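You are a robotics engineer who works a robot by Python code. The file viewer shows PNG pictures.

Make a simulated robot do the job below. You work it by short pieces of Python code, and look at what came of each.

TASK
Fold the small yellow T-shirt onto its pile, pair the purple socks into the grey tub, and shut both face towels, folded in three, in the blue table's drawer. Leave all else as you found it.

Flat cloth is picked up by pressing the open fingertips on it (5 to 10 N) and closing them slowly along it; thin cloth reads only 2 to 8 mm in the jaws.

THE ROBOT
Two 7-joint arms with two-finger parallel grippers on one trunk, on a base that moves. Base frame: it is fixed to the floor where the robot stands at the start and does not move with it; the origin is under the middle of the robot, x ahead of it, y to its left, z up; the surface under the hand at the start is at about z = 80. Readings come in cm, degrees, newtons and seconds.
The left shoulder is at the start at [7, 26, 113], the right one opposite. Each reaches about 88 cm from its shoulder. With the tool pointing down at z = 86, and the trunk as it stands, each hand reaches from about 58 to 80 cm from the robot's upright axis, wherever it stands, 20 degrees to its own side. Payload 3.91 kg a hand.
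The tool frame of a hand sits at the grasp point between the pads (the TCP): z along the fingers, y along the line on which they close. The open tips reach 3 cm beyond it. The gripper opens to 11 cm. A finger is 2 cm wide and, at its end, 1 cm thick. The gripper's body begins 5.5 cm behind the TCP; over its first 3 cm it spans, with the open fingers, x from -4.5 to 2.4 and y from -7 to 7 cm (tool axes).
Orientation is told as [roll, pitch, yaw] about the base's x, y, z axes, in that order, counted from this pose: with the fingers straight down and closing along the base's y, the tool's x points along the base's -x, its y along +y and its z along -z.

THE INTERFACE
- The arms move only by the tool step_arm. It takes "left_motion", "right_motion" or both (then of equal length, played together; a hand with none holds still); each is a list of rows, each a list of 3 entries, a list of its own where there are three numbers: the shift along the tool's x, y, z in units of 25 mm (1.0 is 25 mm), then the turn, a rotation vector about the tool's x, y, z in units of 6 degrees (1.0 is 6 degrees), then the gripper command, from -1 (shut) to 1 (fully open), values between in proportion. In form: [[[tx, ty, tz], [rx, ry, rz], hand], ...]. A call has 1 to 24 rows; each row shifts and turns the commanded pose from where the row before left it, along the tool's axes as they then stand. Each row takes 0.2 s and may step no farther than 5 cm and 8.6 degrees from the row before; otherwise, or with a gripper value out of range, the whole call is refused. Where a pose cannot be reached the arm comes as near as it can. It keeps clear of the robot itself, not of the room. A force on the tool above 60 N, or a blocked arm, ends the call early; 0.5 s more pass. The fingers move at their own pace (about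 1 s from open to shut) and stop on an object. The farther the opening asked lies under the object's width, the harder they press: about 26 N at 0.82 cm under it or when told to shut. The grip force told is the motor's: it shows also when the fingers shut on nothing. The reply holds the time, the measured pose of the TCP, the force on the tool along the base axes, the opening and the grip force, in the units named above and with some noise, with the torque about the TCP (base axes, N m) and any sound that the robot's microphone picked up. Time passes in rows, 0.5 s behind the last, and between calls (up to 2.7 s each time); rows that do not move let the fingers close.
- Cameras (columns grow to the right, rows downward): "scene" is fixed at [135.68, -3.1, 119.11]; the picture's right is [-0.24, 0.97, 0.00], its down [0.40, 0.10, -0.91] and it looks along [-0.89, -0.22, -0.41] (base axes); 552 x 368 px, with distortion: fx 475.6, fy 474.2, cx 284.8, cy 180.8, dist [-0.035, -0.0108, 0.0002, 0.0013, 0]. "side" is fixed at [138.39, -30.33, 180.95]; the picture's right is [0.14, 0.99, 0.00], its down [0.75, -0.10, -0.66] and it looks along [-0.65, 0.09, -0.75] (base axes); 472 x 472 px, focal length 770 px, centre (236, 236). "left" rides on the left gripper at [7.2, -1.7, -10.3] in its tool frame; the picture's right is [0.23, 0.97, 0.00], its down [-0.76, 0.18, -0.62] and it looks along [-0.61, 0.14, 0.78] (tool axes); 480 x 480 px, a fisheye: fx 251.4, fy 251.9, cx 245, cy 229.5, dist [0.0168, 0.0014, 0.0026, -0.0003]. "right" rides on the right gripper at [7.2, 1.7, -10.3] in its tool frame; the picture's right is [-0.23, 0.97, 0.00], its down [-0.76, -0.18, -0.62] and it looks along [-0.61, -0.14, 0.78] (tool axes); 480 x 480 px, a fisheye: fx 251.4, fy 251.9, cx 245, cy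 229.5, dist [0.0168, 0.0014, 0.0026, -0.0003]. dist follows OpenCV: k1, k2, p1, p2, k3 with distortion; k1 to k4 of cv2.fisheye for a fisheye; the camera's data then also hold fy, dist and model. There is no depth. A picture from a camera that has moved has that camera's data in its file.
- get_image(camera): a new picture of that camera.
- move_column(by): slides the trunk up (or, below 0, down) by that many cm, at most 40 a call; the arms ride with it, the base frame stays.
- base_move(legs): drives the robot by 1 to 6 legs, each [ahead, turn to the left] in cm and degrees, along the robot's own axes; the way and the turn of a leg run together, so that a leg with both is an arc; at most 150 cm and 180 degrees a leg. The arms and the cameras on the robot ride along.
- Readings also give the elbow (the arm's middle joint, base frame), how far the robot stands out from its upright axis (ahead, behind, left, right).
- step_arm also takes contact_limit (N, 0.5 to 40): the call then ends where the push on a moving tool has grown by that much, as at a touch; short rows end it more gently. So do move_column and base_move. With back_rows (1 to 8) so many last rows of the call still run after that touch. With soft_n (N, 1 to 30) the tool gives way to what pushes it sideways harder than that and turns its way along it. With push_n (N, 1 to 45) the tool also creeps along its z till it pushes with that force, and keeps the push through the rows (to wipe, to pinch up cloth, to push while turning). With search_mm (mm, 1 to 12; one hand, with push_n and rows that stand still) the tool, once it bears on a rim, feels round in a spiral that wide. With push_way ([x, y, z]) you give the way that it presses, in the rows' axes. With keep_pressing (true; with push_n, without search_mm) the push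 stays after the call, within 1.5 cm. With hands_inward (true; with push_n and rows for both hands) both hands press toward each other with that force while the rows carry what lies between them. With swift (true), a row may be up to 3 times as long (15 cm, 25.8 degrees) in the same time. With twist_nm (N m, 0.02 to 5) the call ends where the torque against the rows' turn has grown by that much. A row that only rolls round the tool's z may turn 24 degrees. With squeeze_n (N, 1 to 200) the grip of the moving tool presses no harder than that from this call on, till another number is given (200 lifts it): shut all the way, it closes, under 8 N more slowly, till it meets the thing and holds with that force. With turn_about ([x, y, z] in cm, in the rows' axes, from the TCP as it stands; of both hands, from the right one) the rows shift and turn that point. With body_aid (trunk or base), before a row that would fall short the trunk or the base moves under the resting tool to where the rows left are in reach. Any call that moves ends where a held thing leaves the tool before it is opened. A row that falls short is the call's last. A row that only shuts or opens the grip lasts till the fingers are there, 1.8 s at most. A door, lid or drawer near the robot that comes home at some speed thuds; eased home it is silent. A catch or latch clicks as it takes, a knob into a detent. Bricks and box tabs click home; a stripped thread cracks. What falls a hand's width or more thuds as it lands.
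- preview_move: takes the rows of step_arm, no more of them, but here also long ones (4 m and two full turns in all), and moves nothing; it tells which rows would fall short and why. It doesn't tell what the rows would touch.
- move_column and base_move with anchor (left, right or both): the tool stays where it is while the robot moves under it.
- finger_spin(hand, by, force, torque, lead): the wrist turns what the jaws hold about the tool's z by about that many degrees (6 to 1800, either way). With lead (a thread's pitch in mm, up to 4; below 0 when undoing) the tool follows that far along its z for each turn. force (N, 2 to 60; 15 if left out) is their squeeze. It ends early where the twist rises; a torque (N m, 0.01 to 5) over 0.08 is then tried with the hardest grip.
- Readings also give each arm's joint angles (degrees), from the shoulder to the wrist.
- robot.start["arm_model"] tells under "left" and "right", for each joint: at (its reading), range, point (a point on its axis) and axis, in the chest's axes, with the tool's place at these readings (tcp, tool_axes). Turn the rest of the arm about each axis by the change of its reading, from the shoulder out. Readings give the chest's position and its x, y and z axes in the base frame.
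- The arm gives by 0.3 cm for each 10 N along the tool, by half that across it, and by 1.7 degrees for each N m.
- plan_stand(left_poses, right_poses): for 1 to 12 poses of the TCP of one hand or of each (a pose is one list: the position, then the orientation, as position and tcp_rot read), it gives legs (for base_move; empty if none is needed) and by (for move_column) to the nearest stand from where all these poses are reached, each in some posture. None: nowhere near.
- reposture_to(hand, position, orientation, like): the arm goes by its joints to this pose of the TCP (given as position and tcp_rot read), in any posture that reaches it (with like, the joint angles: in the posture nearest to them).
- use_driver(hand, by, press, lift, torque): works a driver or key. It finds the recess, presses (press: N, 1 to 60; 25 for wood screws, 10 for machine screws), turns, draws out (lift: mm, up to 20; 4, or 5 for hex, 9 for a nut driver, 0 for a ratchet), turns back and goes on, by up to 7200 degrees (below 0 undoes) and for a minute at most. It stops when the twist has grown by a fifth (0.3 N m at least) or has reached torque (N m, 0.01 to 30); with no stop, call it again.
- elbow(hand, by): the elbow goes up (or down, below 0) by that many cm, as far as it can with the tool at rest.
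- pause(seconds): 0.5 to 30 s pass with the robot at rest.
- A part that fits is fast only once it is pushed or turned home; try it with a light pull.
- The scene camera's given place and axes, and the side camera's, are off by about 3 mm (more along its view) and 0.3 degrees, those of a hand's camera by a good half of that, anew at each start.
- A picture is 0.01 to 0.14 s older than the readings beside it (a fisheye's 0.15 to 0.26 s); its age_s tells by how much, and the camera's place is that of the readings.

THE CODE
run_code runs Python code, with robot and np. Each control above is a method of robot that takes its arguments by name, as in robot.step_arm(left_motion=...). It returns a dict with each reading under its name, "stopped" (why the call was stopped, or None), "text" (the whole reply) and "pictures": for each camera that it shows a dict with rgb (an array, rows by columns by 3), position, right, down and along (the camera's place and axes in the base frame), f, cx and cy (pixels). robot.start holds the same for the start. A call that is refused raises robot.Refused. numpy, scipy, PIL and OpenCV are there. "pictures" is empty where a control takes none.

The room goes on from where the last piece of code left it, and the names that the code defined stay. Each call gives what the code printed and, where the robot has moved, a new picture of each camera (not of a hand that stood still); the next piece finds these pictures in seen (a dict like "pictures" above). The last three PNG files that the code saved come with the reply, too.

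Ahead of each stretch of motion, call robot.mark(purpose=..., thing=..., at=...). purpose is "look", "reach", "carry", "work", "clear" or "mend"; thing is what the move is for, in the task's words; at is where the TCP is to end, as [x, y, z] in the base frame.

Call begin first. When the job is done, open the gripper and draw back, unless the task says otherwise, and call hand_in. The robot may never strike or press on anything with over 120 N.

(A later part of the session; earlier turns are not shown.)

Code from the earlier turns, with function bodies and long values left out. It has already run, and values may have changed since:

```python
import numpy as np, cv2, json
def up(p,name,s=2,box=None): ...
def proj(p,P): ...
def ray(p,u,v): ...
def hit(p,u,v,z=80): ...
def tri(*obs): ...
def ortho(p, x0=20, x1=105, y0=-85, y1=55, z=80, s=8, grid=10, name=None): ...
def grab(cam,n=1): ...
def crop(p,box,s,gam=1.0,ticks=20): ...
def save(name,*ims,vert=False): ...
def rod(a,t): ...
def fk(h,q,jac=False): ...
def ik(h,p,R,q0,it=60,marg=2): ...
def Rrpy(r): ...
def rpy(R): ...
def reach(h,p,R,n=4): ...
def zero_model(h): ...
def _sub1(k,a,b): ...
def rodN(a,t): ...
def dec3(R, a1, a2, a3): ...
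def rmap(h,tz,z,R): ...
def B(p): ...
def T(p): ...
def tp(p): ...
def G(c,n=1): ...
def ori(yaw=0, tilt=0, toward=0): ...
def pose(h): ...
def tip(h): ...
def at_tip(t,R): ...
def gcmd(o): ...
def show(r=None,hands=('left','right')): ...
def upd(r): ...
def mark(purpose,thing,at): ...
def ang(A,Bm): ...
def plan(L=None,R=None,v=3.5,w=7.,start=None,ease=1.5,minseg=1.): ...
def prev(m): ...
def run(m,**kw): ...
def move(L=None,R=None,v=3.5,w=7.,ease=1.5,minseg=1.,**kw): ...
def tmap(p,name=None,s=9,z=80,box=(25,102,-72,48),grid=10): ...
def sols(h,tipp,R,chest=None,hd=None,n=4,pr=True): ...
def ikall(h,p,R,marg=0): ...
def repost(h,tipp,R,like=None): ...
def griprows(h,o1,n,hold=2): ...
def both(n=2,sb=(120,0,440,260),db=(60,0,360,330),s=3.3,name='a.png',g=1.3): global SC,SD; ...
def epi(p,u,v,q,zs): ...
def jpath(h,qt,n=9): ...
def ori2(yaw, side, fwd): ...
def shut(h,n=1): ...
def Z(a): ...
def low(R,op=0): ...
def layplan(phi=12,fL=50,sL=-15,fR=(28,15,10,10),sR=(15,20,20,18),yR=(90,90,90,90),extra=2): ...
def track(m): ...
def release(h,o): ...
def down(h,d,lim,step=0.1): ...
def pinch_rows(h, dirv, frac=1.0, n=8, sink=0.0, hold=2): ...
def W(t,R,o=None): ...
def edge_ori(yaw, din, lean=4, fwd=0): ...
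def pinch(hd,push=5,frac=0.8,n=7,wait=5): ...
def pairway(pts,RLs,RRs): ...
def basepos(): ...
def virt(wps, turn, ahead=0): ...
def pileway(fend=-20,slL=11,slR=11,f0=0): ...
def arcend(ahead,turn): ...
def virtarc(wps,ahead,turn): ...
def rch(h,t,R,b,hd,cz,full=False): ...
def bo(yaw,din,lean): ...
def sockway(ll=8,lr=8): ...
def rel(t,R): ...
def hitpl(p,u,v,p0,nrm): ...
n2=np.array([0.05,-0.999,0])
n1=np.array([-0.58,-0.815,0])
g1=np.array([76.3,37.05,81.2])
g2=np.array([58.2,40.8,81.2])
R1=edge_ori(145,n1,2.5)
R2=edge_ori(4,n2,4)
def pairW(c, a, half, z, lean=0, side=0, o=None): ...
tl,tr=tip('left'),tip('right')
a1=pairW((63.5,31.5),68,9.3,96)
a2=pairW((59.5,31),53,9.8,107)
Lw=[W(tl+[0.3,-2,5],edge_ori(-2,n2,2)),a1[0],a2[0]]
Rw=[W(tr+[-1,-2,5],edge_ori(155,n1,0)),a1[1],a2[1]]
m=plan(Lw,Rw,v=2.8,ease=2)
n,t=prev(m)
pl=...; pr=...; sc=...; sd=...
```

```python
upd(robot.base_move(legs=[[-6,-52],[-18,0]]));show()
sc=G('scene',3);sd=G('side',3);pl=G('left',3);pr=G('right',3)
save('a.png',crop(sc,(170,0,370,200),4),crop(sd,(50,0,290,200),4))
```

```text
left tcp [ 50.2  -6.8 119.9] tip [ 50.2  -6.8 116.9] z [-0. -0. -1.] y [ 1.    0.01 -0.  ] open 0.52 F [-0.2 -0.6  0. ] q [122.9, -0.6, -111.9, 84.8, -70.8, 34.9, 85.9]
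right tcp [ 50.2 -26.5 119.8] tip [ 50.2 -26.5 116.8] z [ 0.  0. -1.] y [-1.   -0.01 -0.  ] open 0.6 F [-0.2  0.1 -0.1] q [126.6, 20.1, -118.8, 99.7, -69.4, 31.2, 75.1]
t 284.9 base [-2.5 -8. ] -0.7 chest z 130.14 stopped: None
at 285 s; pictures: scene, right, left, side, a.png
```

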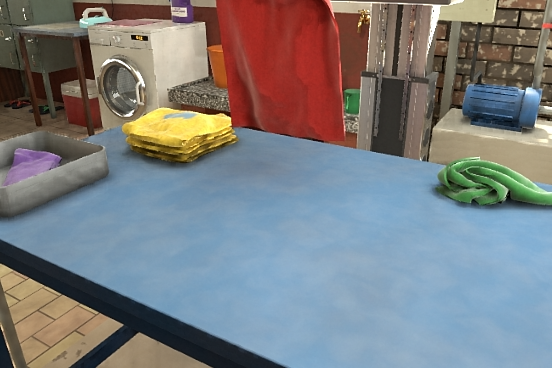

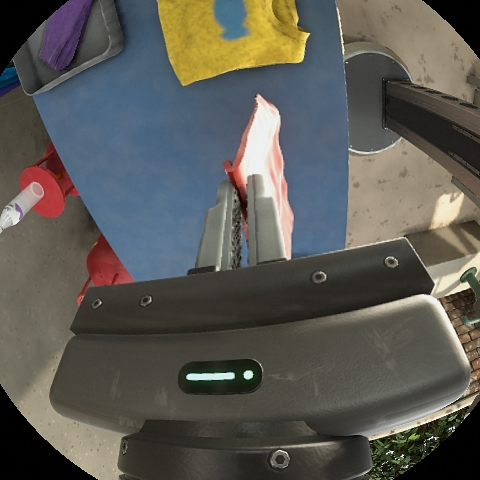

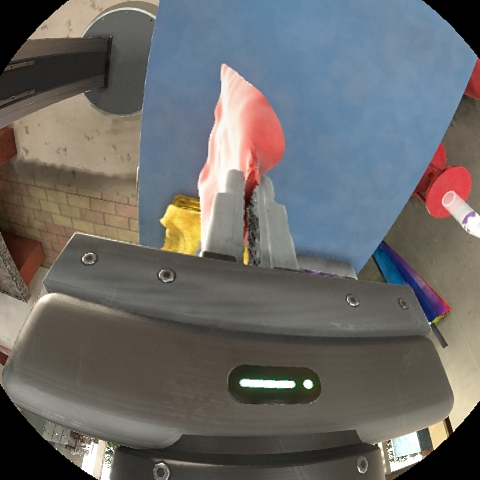

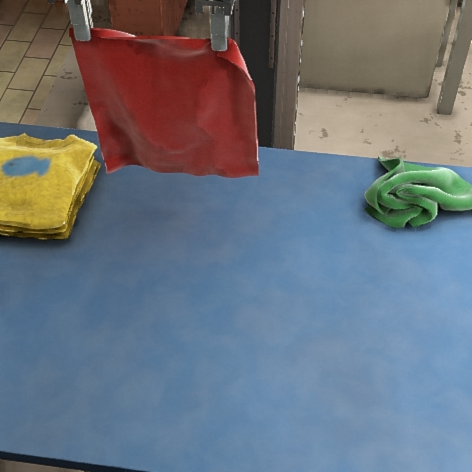

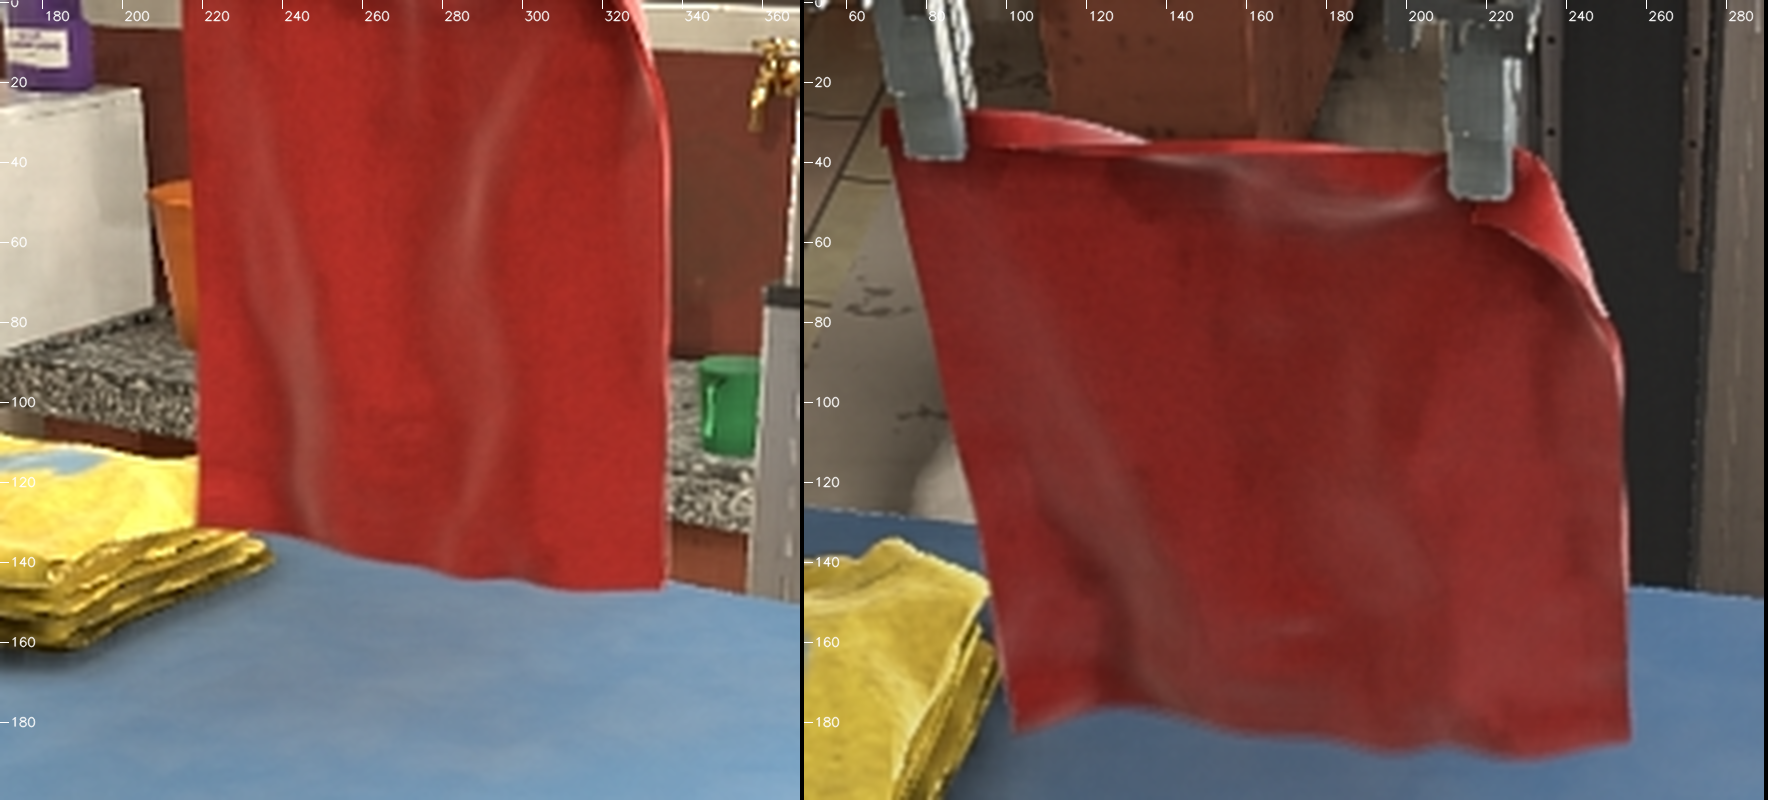

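```python
a=tri((sc,218.5,131),(sd,102,183));b=tri((sc,336,146),(sd,256,185));print(a,b,np.linalg.norm(a[0]-b[0]))
for nm,uv in dict(topR=(69,27),topR2=(69,36),ear=(217,55),foldtop=(232,38),foldside=(251,80),mid=(160,36)).items():print(nm,hitpl(sd,*uv,[50.6,0,0],np.array([1.,0,0])).round(1))
print(tri((sc,335,25),(sd,252,84)))
save('a.png',crop(G('side',8),(60,0,270,110),8,gam=.7))
save('c.png',crop(pl,(170,50,330,280),4),crop(pr,(170,50,330,280),4))
```

```text
(array([ 50.94, -28.3 ,  86.29]), array([0.43, 0.43])) (array([47.71, -1.7 , 86.35]), array([0.24, 0.24])) 26.795456704448984
topR [ 50.6 -28.7 117.7]
topR2 [ 50.6 -28.9 116.2]
ear [ 50.6  -7.3 115. ]
foldtop [ 50.6  -5.2 118. ]
foldside [ 50.6  -2.4 111. ]
mid [ 50.6 -15.5 117.4]
(array([ 49.99,  -2.27, 109.87]), array([0.02, 0.02]))
at 288 s; pictures: a.png, c.png
```

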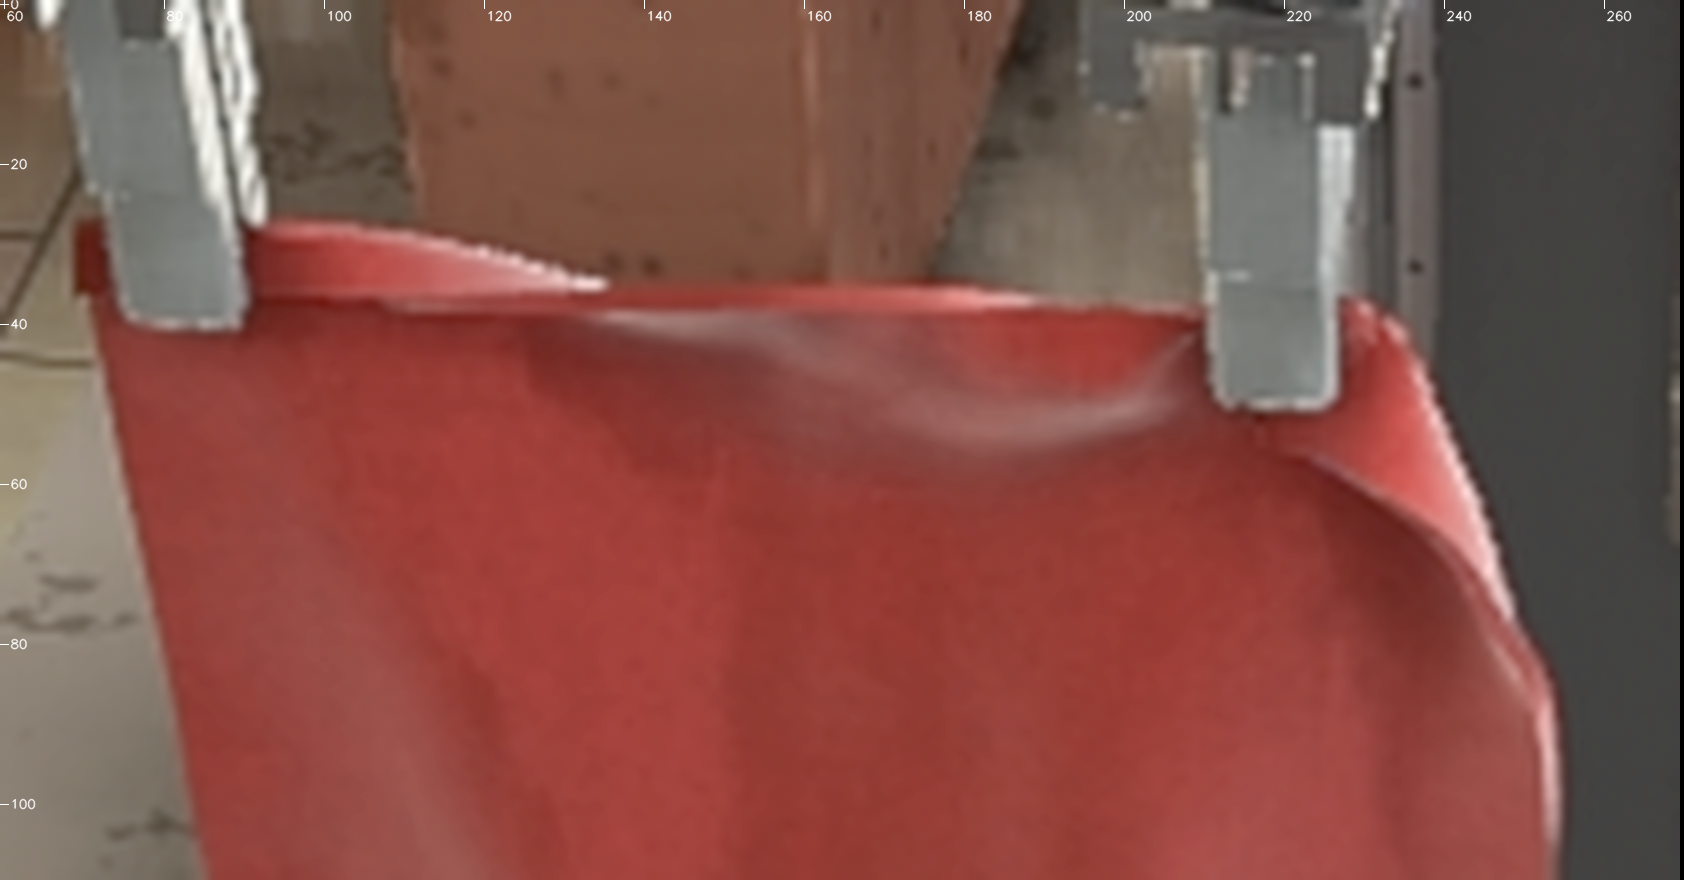

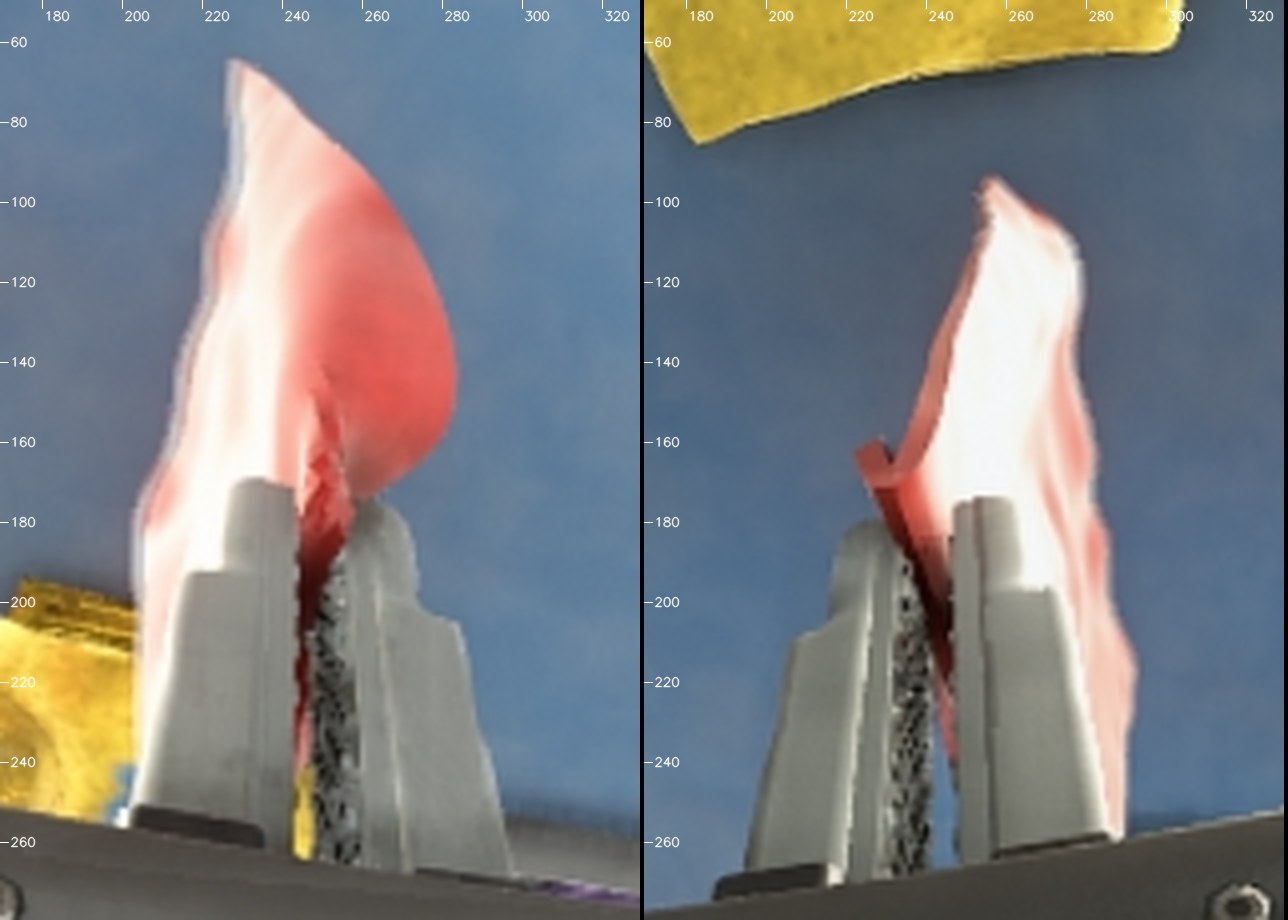

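```python
vc=-12.6;hf=9.9
def tw(pts,vc=vc,hf=hf,side=0):
    P=[pairW((u,vc),0,hf,z,l,side) for u,z,l in pts];return [p[0] for p in P],[p[1] for p in P]
Lw,Rw=tw([(43,115.5,0),(36.8,113,0),(35.6,111.2,0),(38,108.2,0),(47,99.6,0),(55.5,91.8,0)])
Lw[0]=pairW((43,-14.5),0,hf,115.5)[0];Rw[0]=pairW((43,-14.5),0,hf,115.5)[1]
m=plan(Lw,Rw,v=1.9,ease=3);n,t=prev(m);print(n,t)
if 'every' in t:
    mark('work','red face towel',[48,-22.5,85.5])
    run(m);show()
    sc=G('scene',3);sd=G('side',3);pl=G('left',3);pr=G('right',3)
    save('a.png',crop(sc,(200,40,400,220),4),crop(sd,(80,80,320,260),4))
    save('b.png',tmap(pl,s=20,z=80.4,box=(28,62,-32,10),grid=2),tmap(pr,s=20,z=80.4,box=(28,62,-32,10),grid=2))
```

```text
27 every row is in reach
left tcp [55.6 -2.6 94.8] tip [55.6 -2.7 91.8] z [ 0. -0. -1.] y [1. 0. 0.] open 0.52 F [ 0.1 -0.5  0.2] q [95.4, -0.3, -123.7, 72.2, -58.8, 15.0, 75.8]
right tcp [ 55.6 -22.4  94.7] tip [ 55.6 -22.4  91.7] z [ 0.  0. -1.] y [-1.   -0.01 -0.  ] open 0.6 F [-0.2  0.1  0.3] q [97.1, 9.6, -125.9, 79.7, -56.5, 12.7, 70.8]
t 297.0 base [-2.5 -8. ] -0.7 chest z 130.19 stopped: None
  > left joints allow a turn about the tool's z of: [260.0, -110.0]
  > right joints allow a turn about the tool's z of: [110.0, -250.0]
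at 297 s; pictures: scene, right, left, side, a.png, b.png
```

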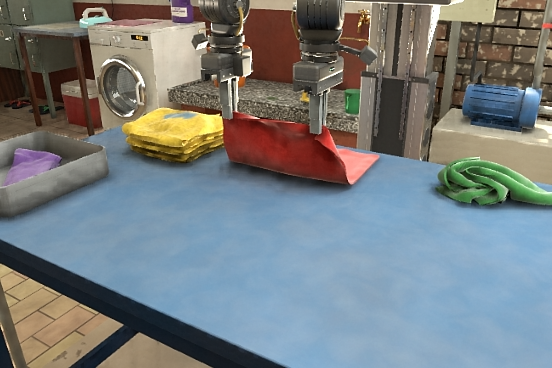

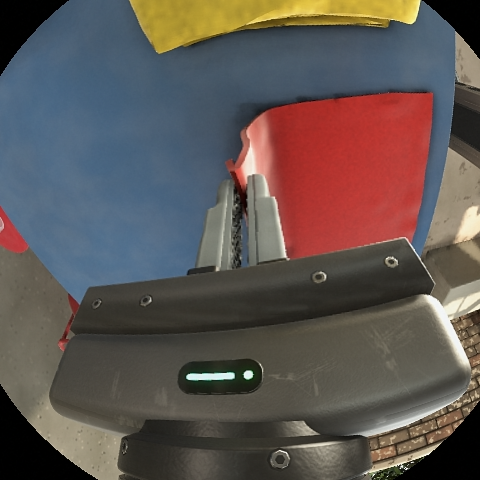

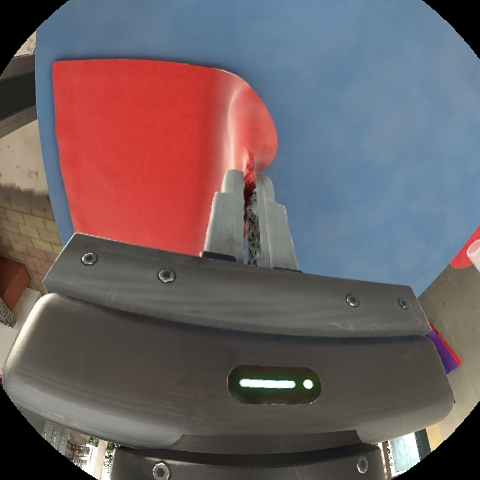

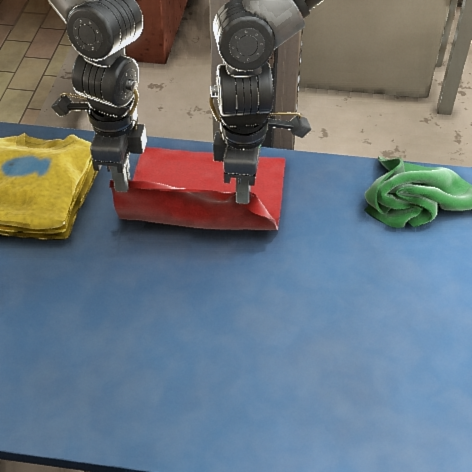

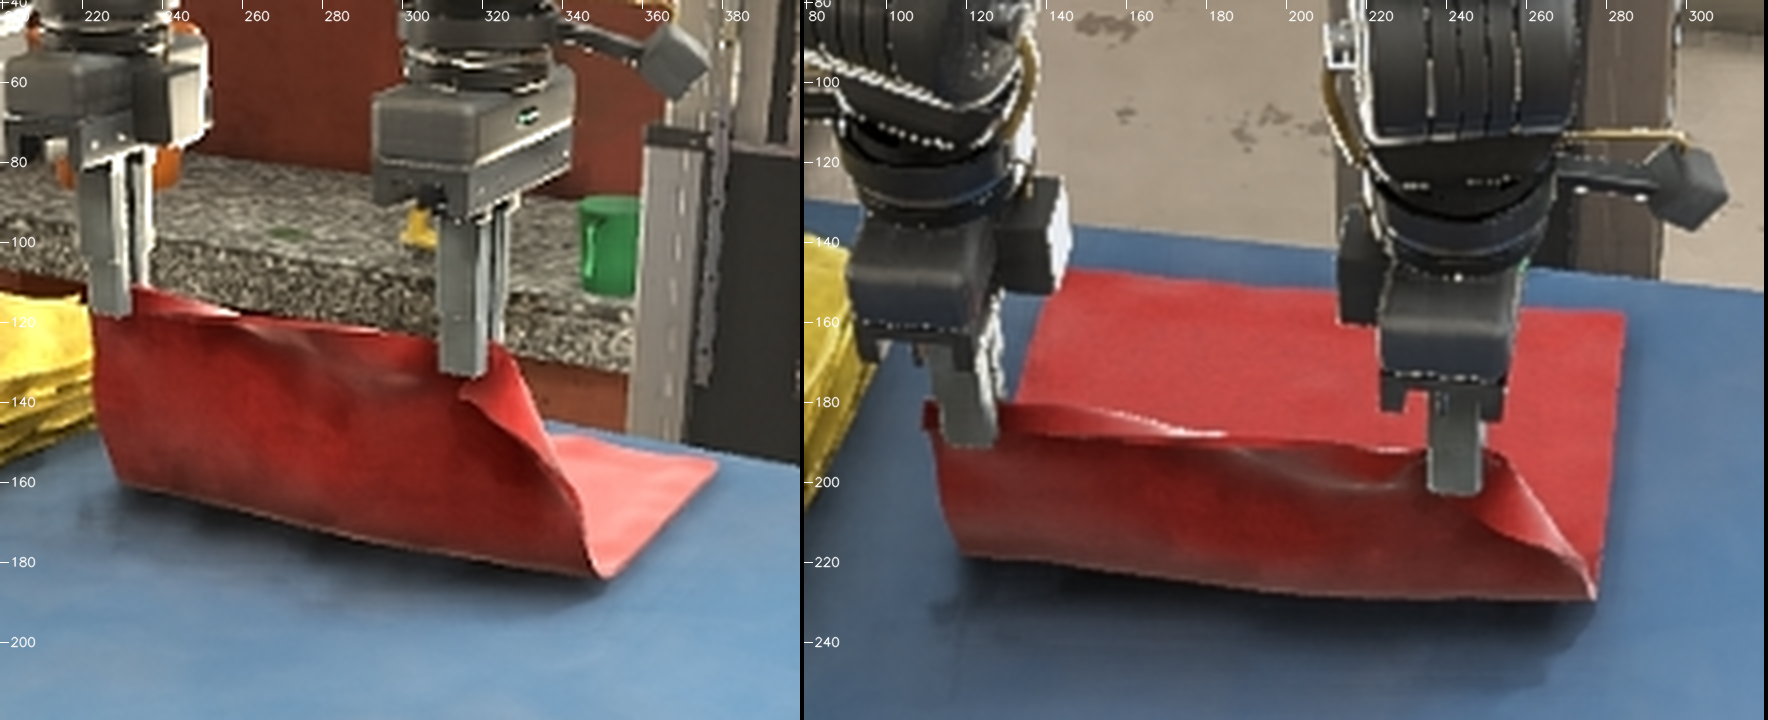

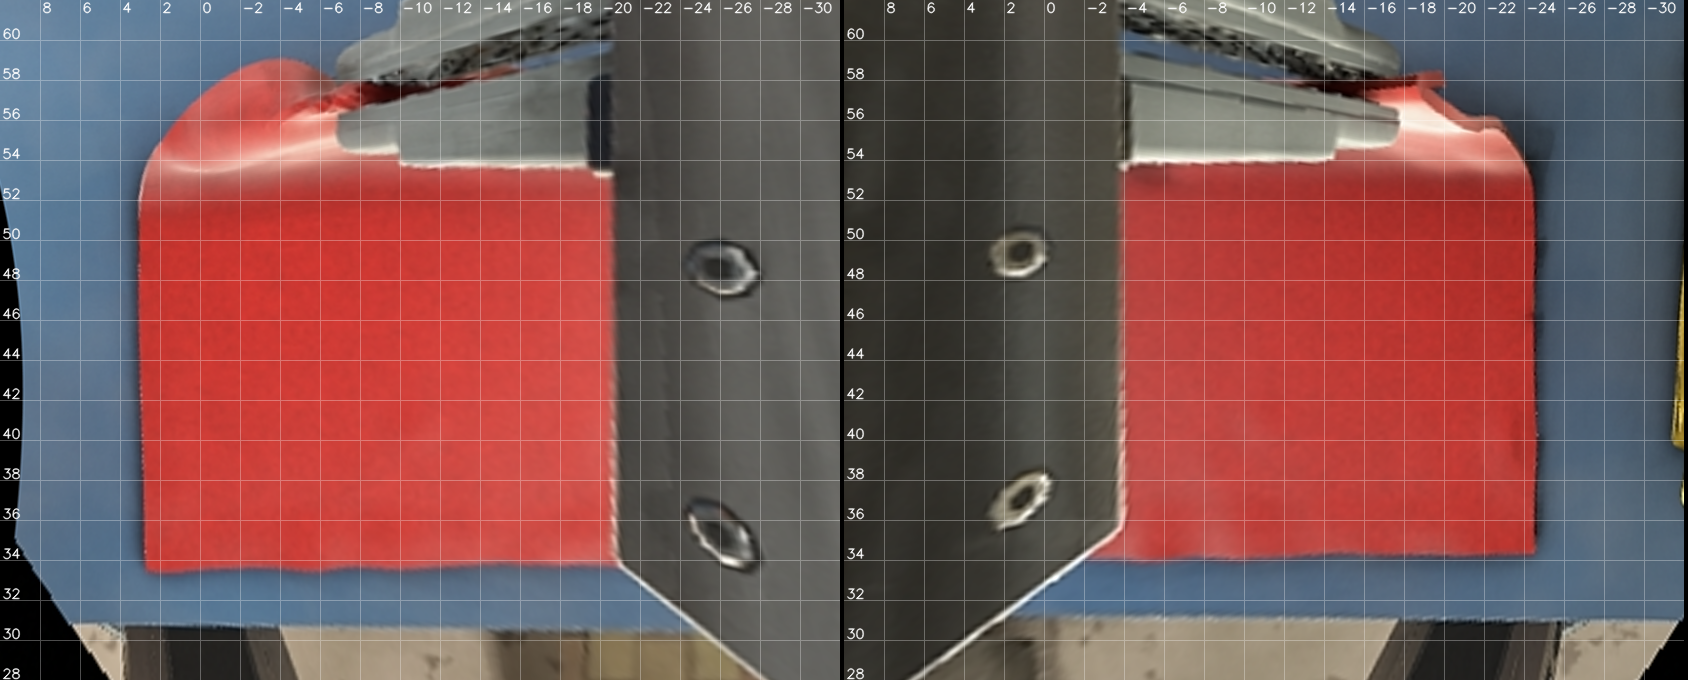

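```python
Lw,Rw=tw([(54.3,90,10),(51.2,87.3,20),(48.4,84.4,28),(46.9,82.6,30)],vc=-12.55)
Lw=[(w[0]+[-0.25*k/3,0,0],w[1],w[2]) for k,w in enumerate(Lw)];Rw=[(w[0]+[0.25*k/3,0,0],w[1],w[2]) for k,w in enumerate(Rw)]
m=plan(Lw,Rw,v=1.5,w=5,ease=1.5);n,t=prev(m);print(n,t)
if 'every' in t:
    run(m);show()
    sc=G('scene',3);sd=G('side',3);pl=G('left',3);pr=G('right',3)
    save('a.png',crop(sc,(200,80,400,220),4),crop(sd,(80,110,320,260),4))
    save('b.png',tmap(pl,s=20,z=81,box=(28,62,-32,10),grid=2),tmap(pr,s=20,z=81,box=(28,62,-32,10),grid=2))
```

```text
12 every row is in reach
left tcp [45.1 -2.6 85.2] tip [46.6 -2.6 82.6] z [ 0.5   0.01 -0.87] y [ 0.87 -0.01  0.5 ] open 0.49 F [ 0.  -0.5  0.3] q [80.5, -0.6, -126.0, 102.0, -64.8, -45.5, 105.7]
right tcp [ 45.7 -22.4  85.2] tip [ 47.2 -22.4  82.6] z [ 0.5  -0.01 -0.87] y [-0.87  0.   -0.5 ] open 0.57 F [-0.1  0.4  0.1] q [79.4, 15.0, -123.8, 108.7, -58.4, -50.6, 90.7]
t 299.9 base [-2.5 -8. ] -0.7 chest z 130.21 stopped: None
  > left joints allow a turn about the tool's z of: [290.0, -80.0]
  > right joints allow a turn about the tool's z of: [90.0, -270.0]
at 300 s; pictures: scene, right, left, side, a.png, b.png
```

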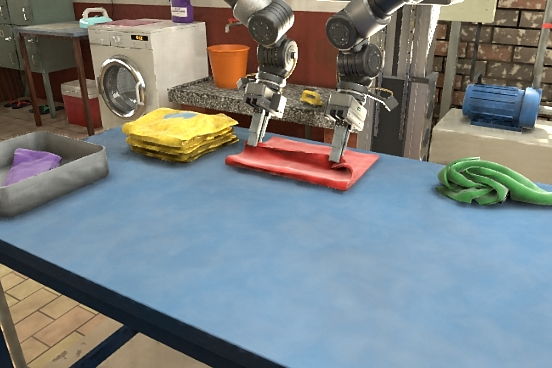

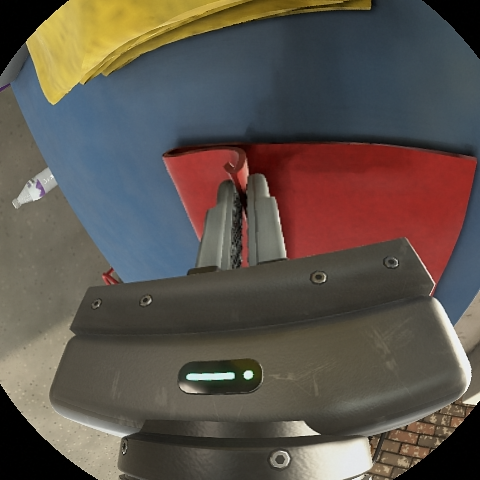

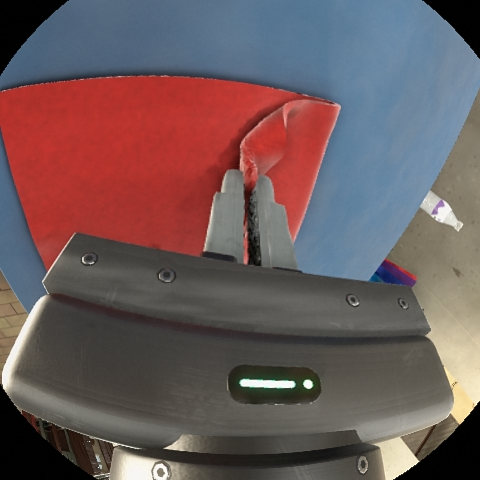

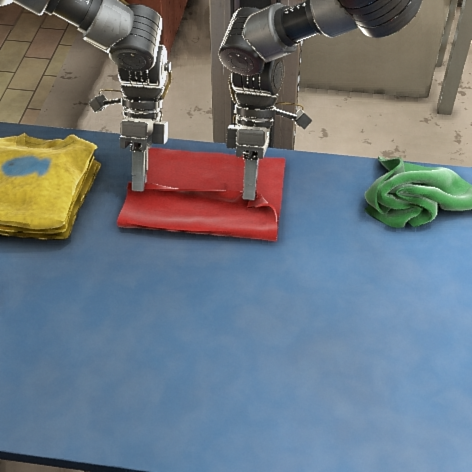

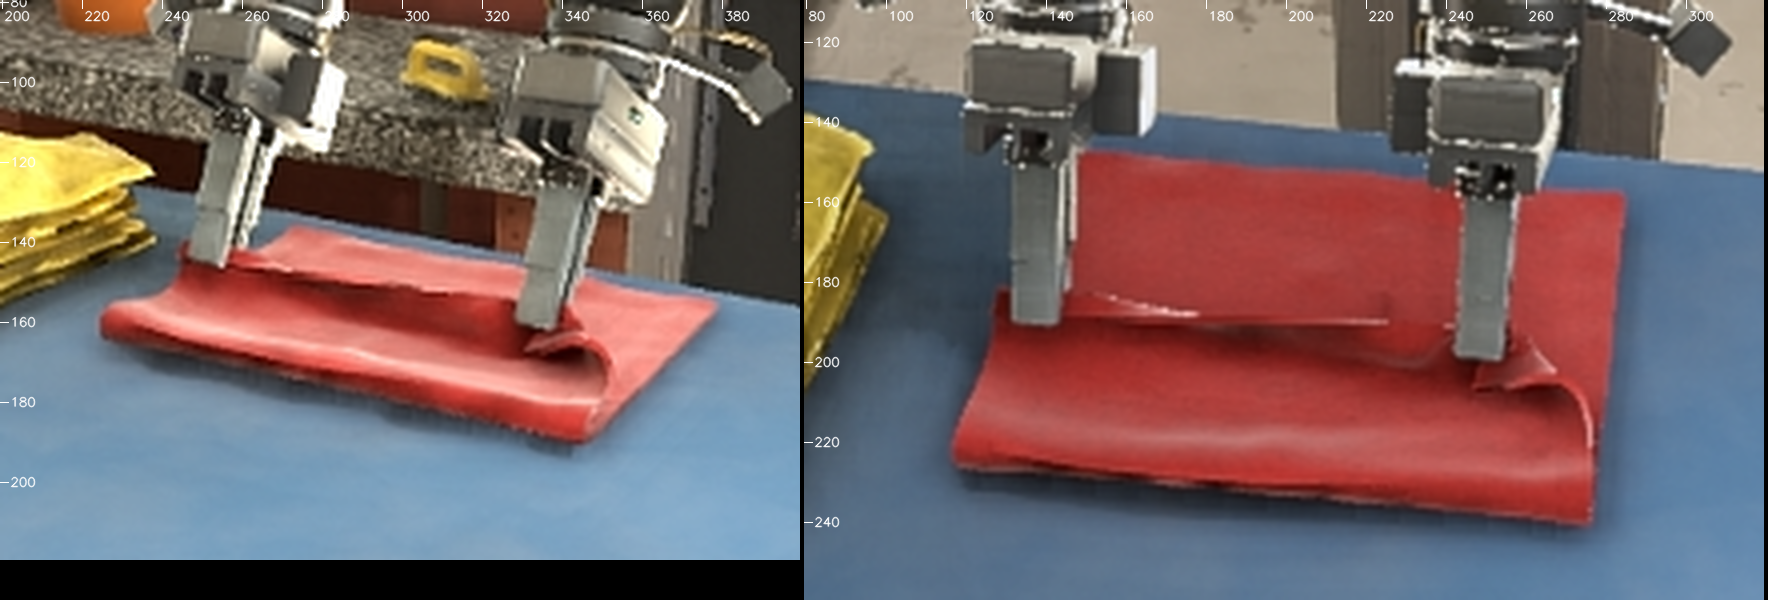

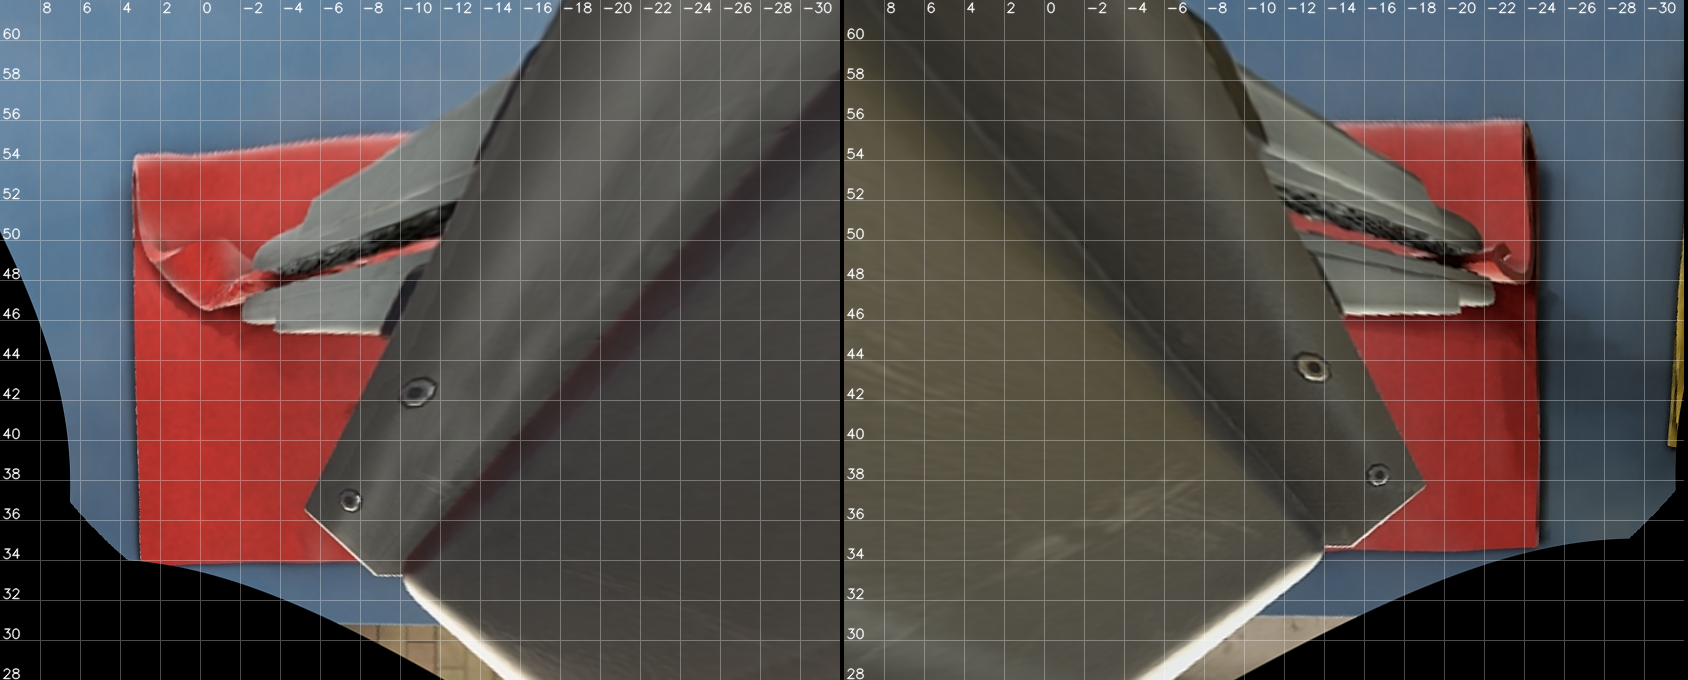

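```python
tl,tr=tip('left'),tip('right');RL=ori2(-90,0,30);RR=ori2(90,0,30);du=np.array([1.,0,0])
def rel(t,R,dv=0):
    return [W(t-du*0.3+[0,0,0.1],R,0.9),W(t-du*0.8+[0,0,0.4],R,2.2),W(t-du*1.4+[0,dv*.3,0.7],R,3.2),W(t-du*3.4+[0,dv,1.3],R,3.4),W(t-du*6+[0,dv*1.3,4],R,3.4)]
Lw=rel(tl,RL,1.8)+[W([35.5,0.9,86],ori2(-90,0,8),3.2)];Rw=rel(tr,RR)+[W([36,-22.4,86],ori2(90,0,8),3.2)]
m=plan(Lw,Rw,v=2.2,minseg=1.3);n,t=prev(m);print(n,t)
if 'every' in t:
    mark('reach','red face towel',[35,-22.4,83.5])
    run(m);show()
    sc=G('scene',3);sd=G('side',3);pl=G('left',3);pr=G('right',3)
    save('a.png',crop(sc,(200,80,400,220),4),crop(sd,(80,110,320,260),4))
    save('b.png',tmap(pl,s=20,z=81,box=(28,62,-32,10),grid=2),tmap(pr,s=20,z=81,box=(28,62,-32,10),grid=2))
```

```text
12 every row is in reach
left tcp [35.1  0.9 89. ] tip [35.5  0.9 86. ] z [ 0.14 -0.   -0.99] y [0.99 0.   0.14] open 3.25 F [-0.   0.1  0.6] q [88.6, 4.4, -125.3, 120.8, -62.5, -26.0, 113.7]
right tcp [ 35.6 -22.5  89. ] tip [ 36.  -22.5  86. ] z [ 0.14  0.   -0.99] y [-0.99  0.   -0.14] open 3.25 F [-0.4 -0.   0.2] q [85.2, 14.8, -121.0, 123.3, -66.9, -28.9, 105.4]
t 302.8 base [-2.5 -8. ] -0.7 chest z 130.1 stopped: None
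  > left joints allow a turn about the tool's z of: [290.0, -60.0]
  > right joints allow a turn about the tool's z of: [60.0, -280.0]
at 303 s; pictures: scene, right, left, side, a.png, b.png
```

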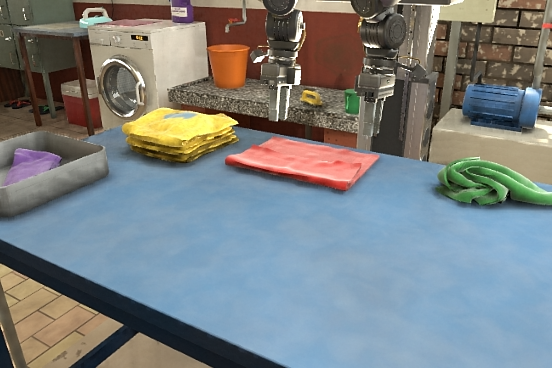

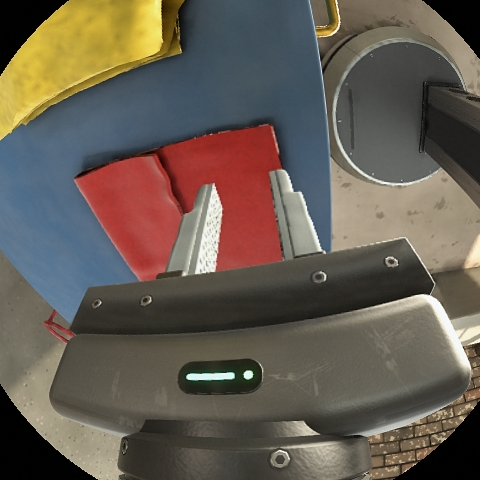

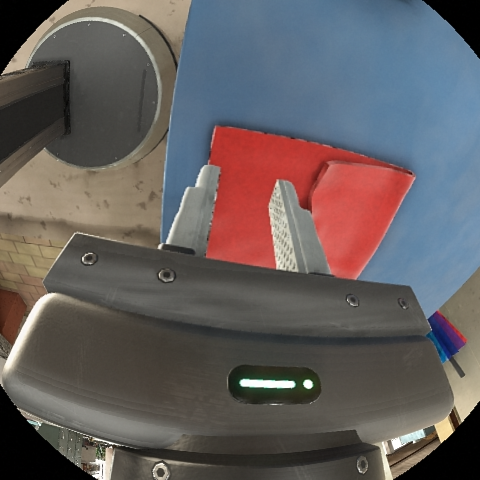

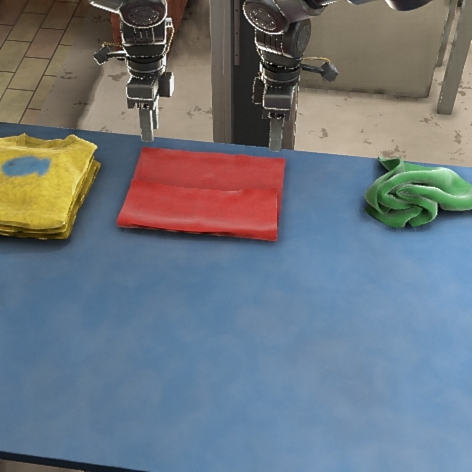

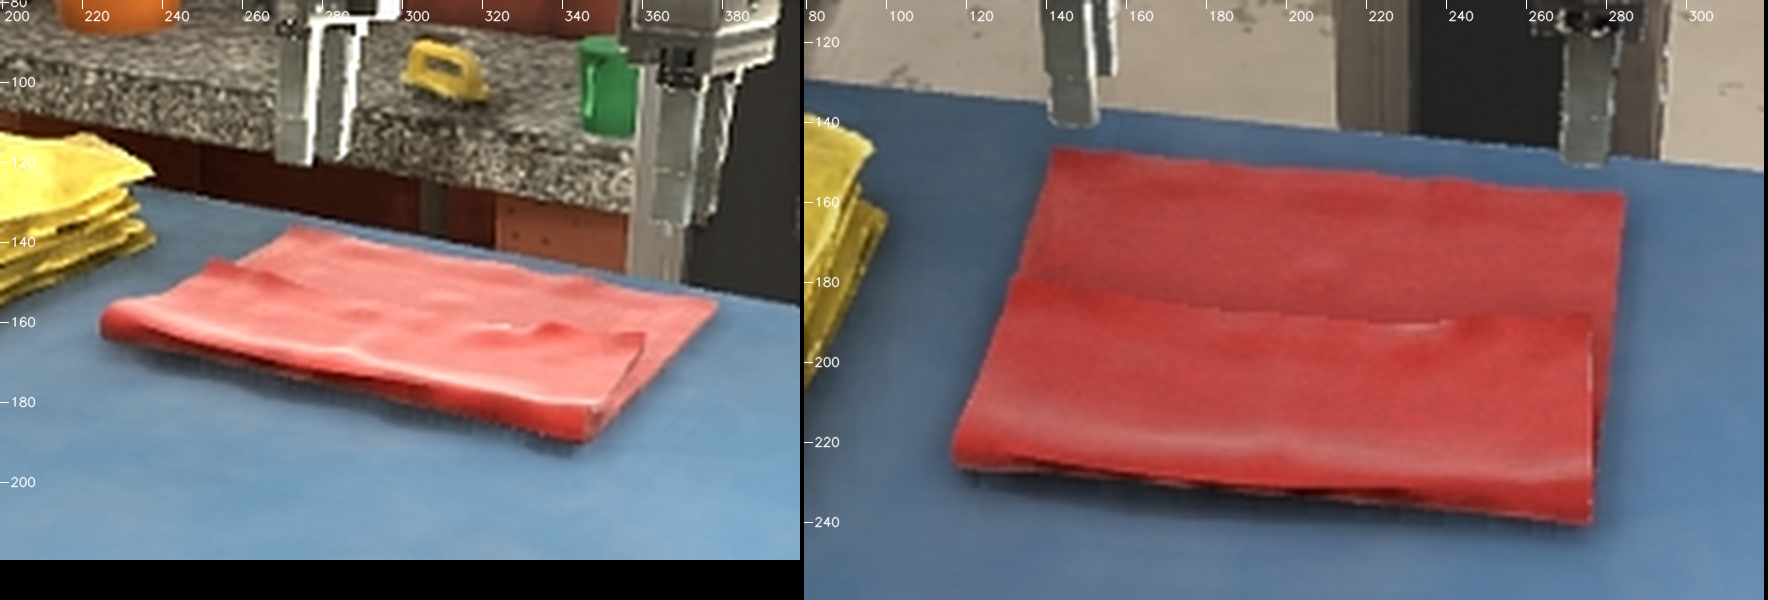

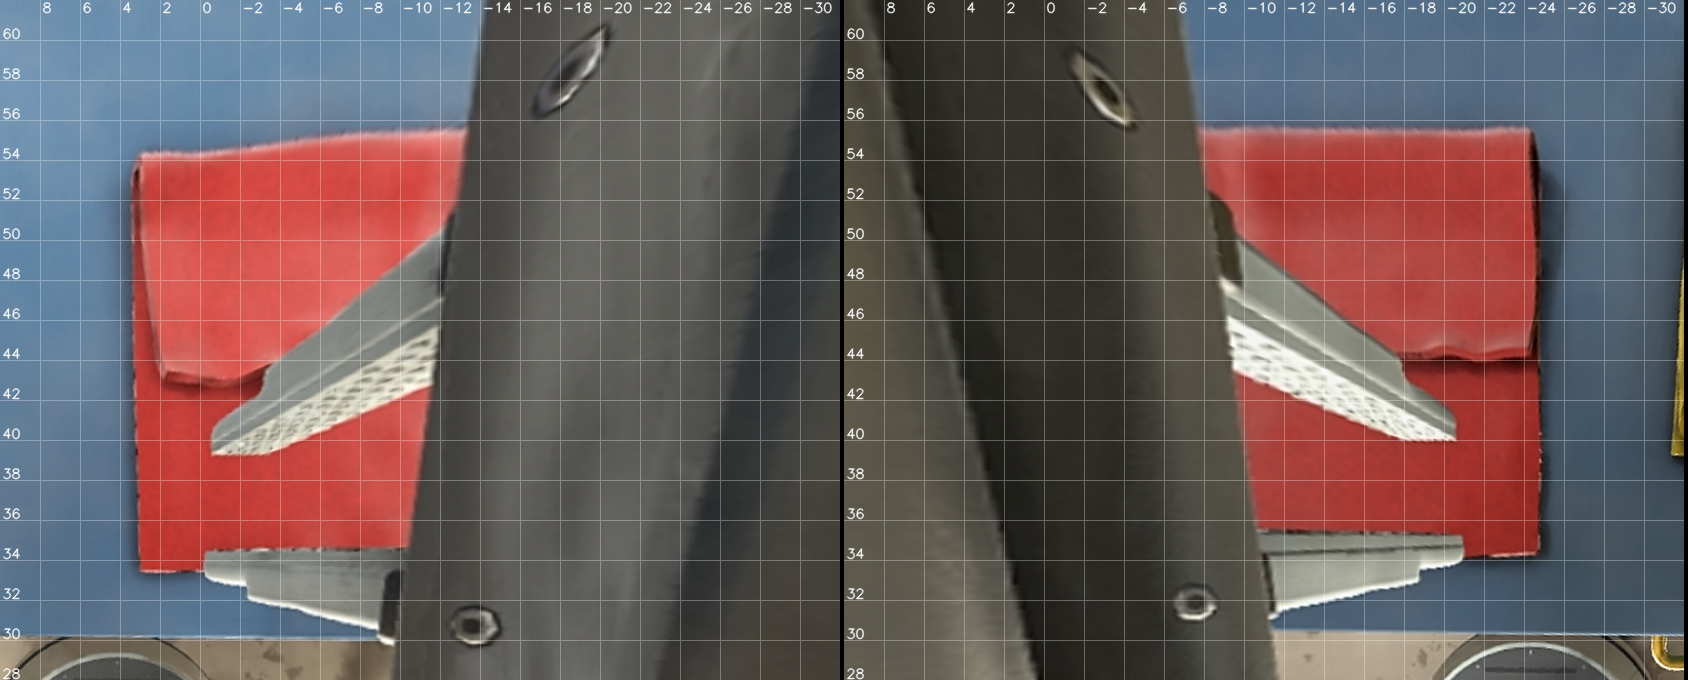

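```python
RL=ori2(-90,0,6);RR=ori2(90,0,6)
move(L=[W([34.4,1.0,81.1],RL,3.2)],R=[W([35.1,-22.5,81.1],RR,3.2)],v=2)
pinch({'left':du,'right':du},push=5,frac=0.8,wait=4,n=6)
pl=G('left',2);pr=G('right',2)
save('c.png',crop(pl,(120,60,380,300),3),crop(pr,(120,60,380,300),3))
```

```text
left tcp [35.2  1.  83.4] tip [35.5  1.  80.4] z [ 0.1  -0.01 -0.99] y [0.99 0.   0.1 ] open 0.73 F [-1.3 -0.2  4.2] q [81.1, 5.8, -127.1, 111.7, -58.1, -27.4, 103.5]
right tcp [ 35.9 -22.5  83.3] tip [ 36.3 -22.5  80.3] z [ 0.11 -0.   -0.99] y [-0.99 -0.   -0.11] open 0.39 F [-1.7  0.5  4.2] q [77.8, 15.8, -122.0, 113.4, -61.9, -30.6, 94.4]
t 307.4 base [-2.5 -8. ] -0.7 chest z 130.11 stopped: None
  > left joints allow a turn about the tool's z of: [280.0, -70.0]
  > right joints allow a turn about the tool's z of: [80.0, -270.0]
at 307 s; pictures: scene, right, left, side, c.png
```

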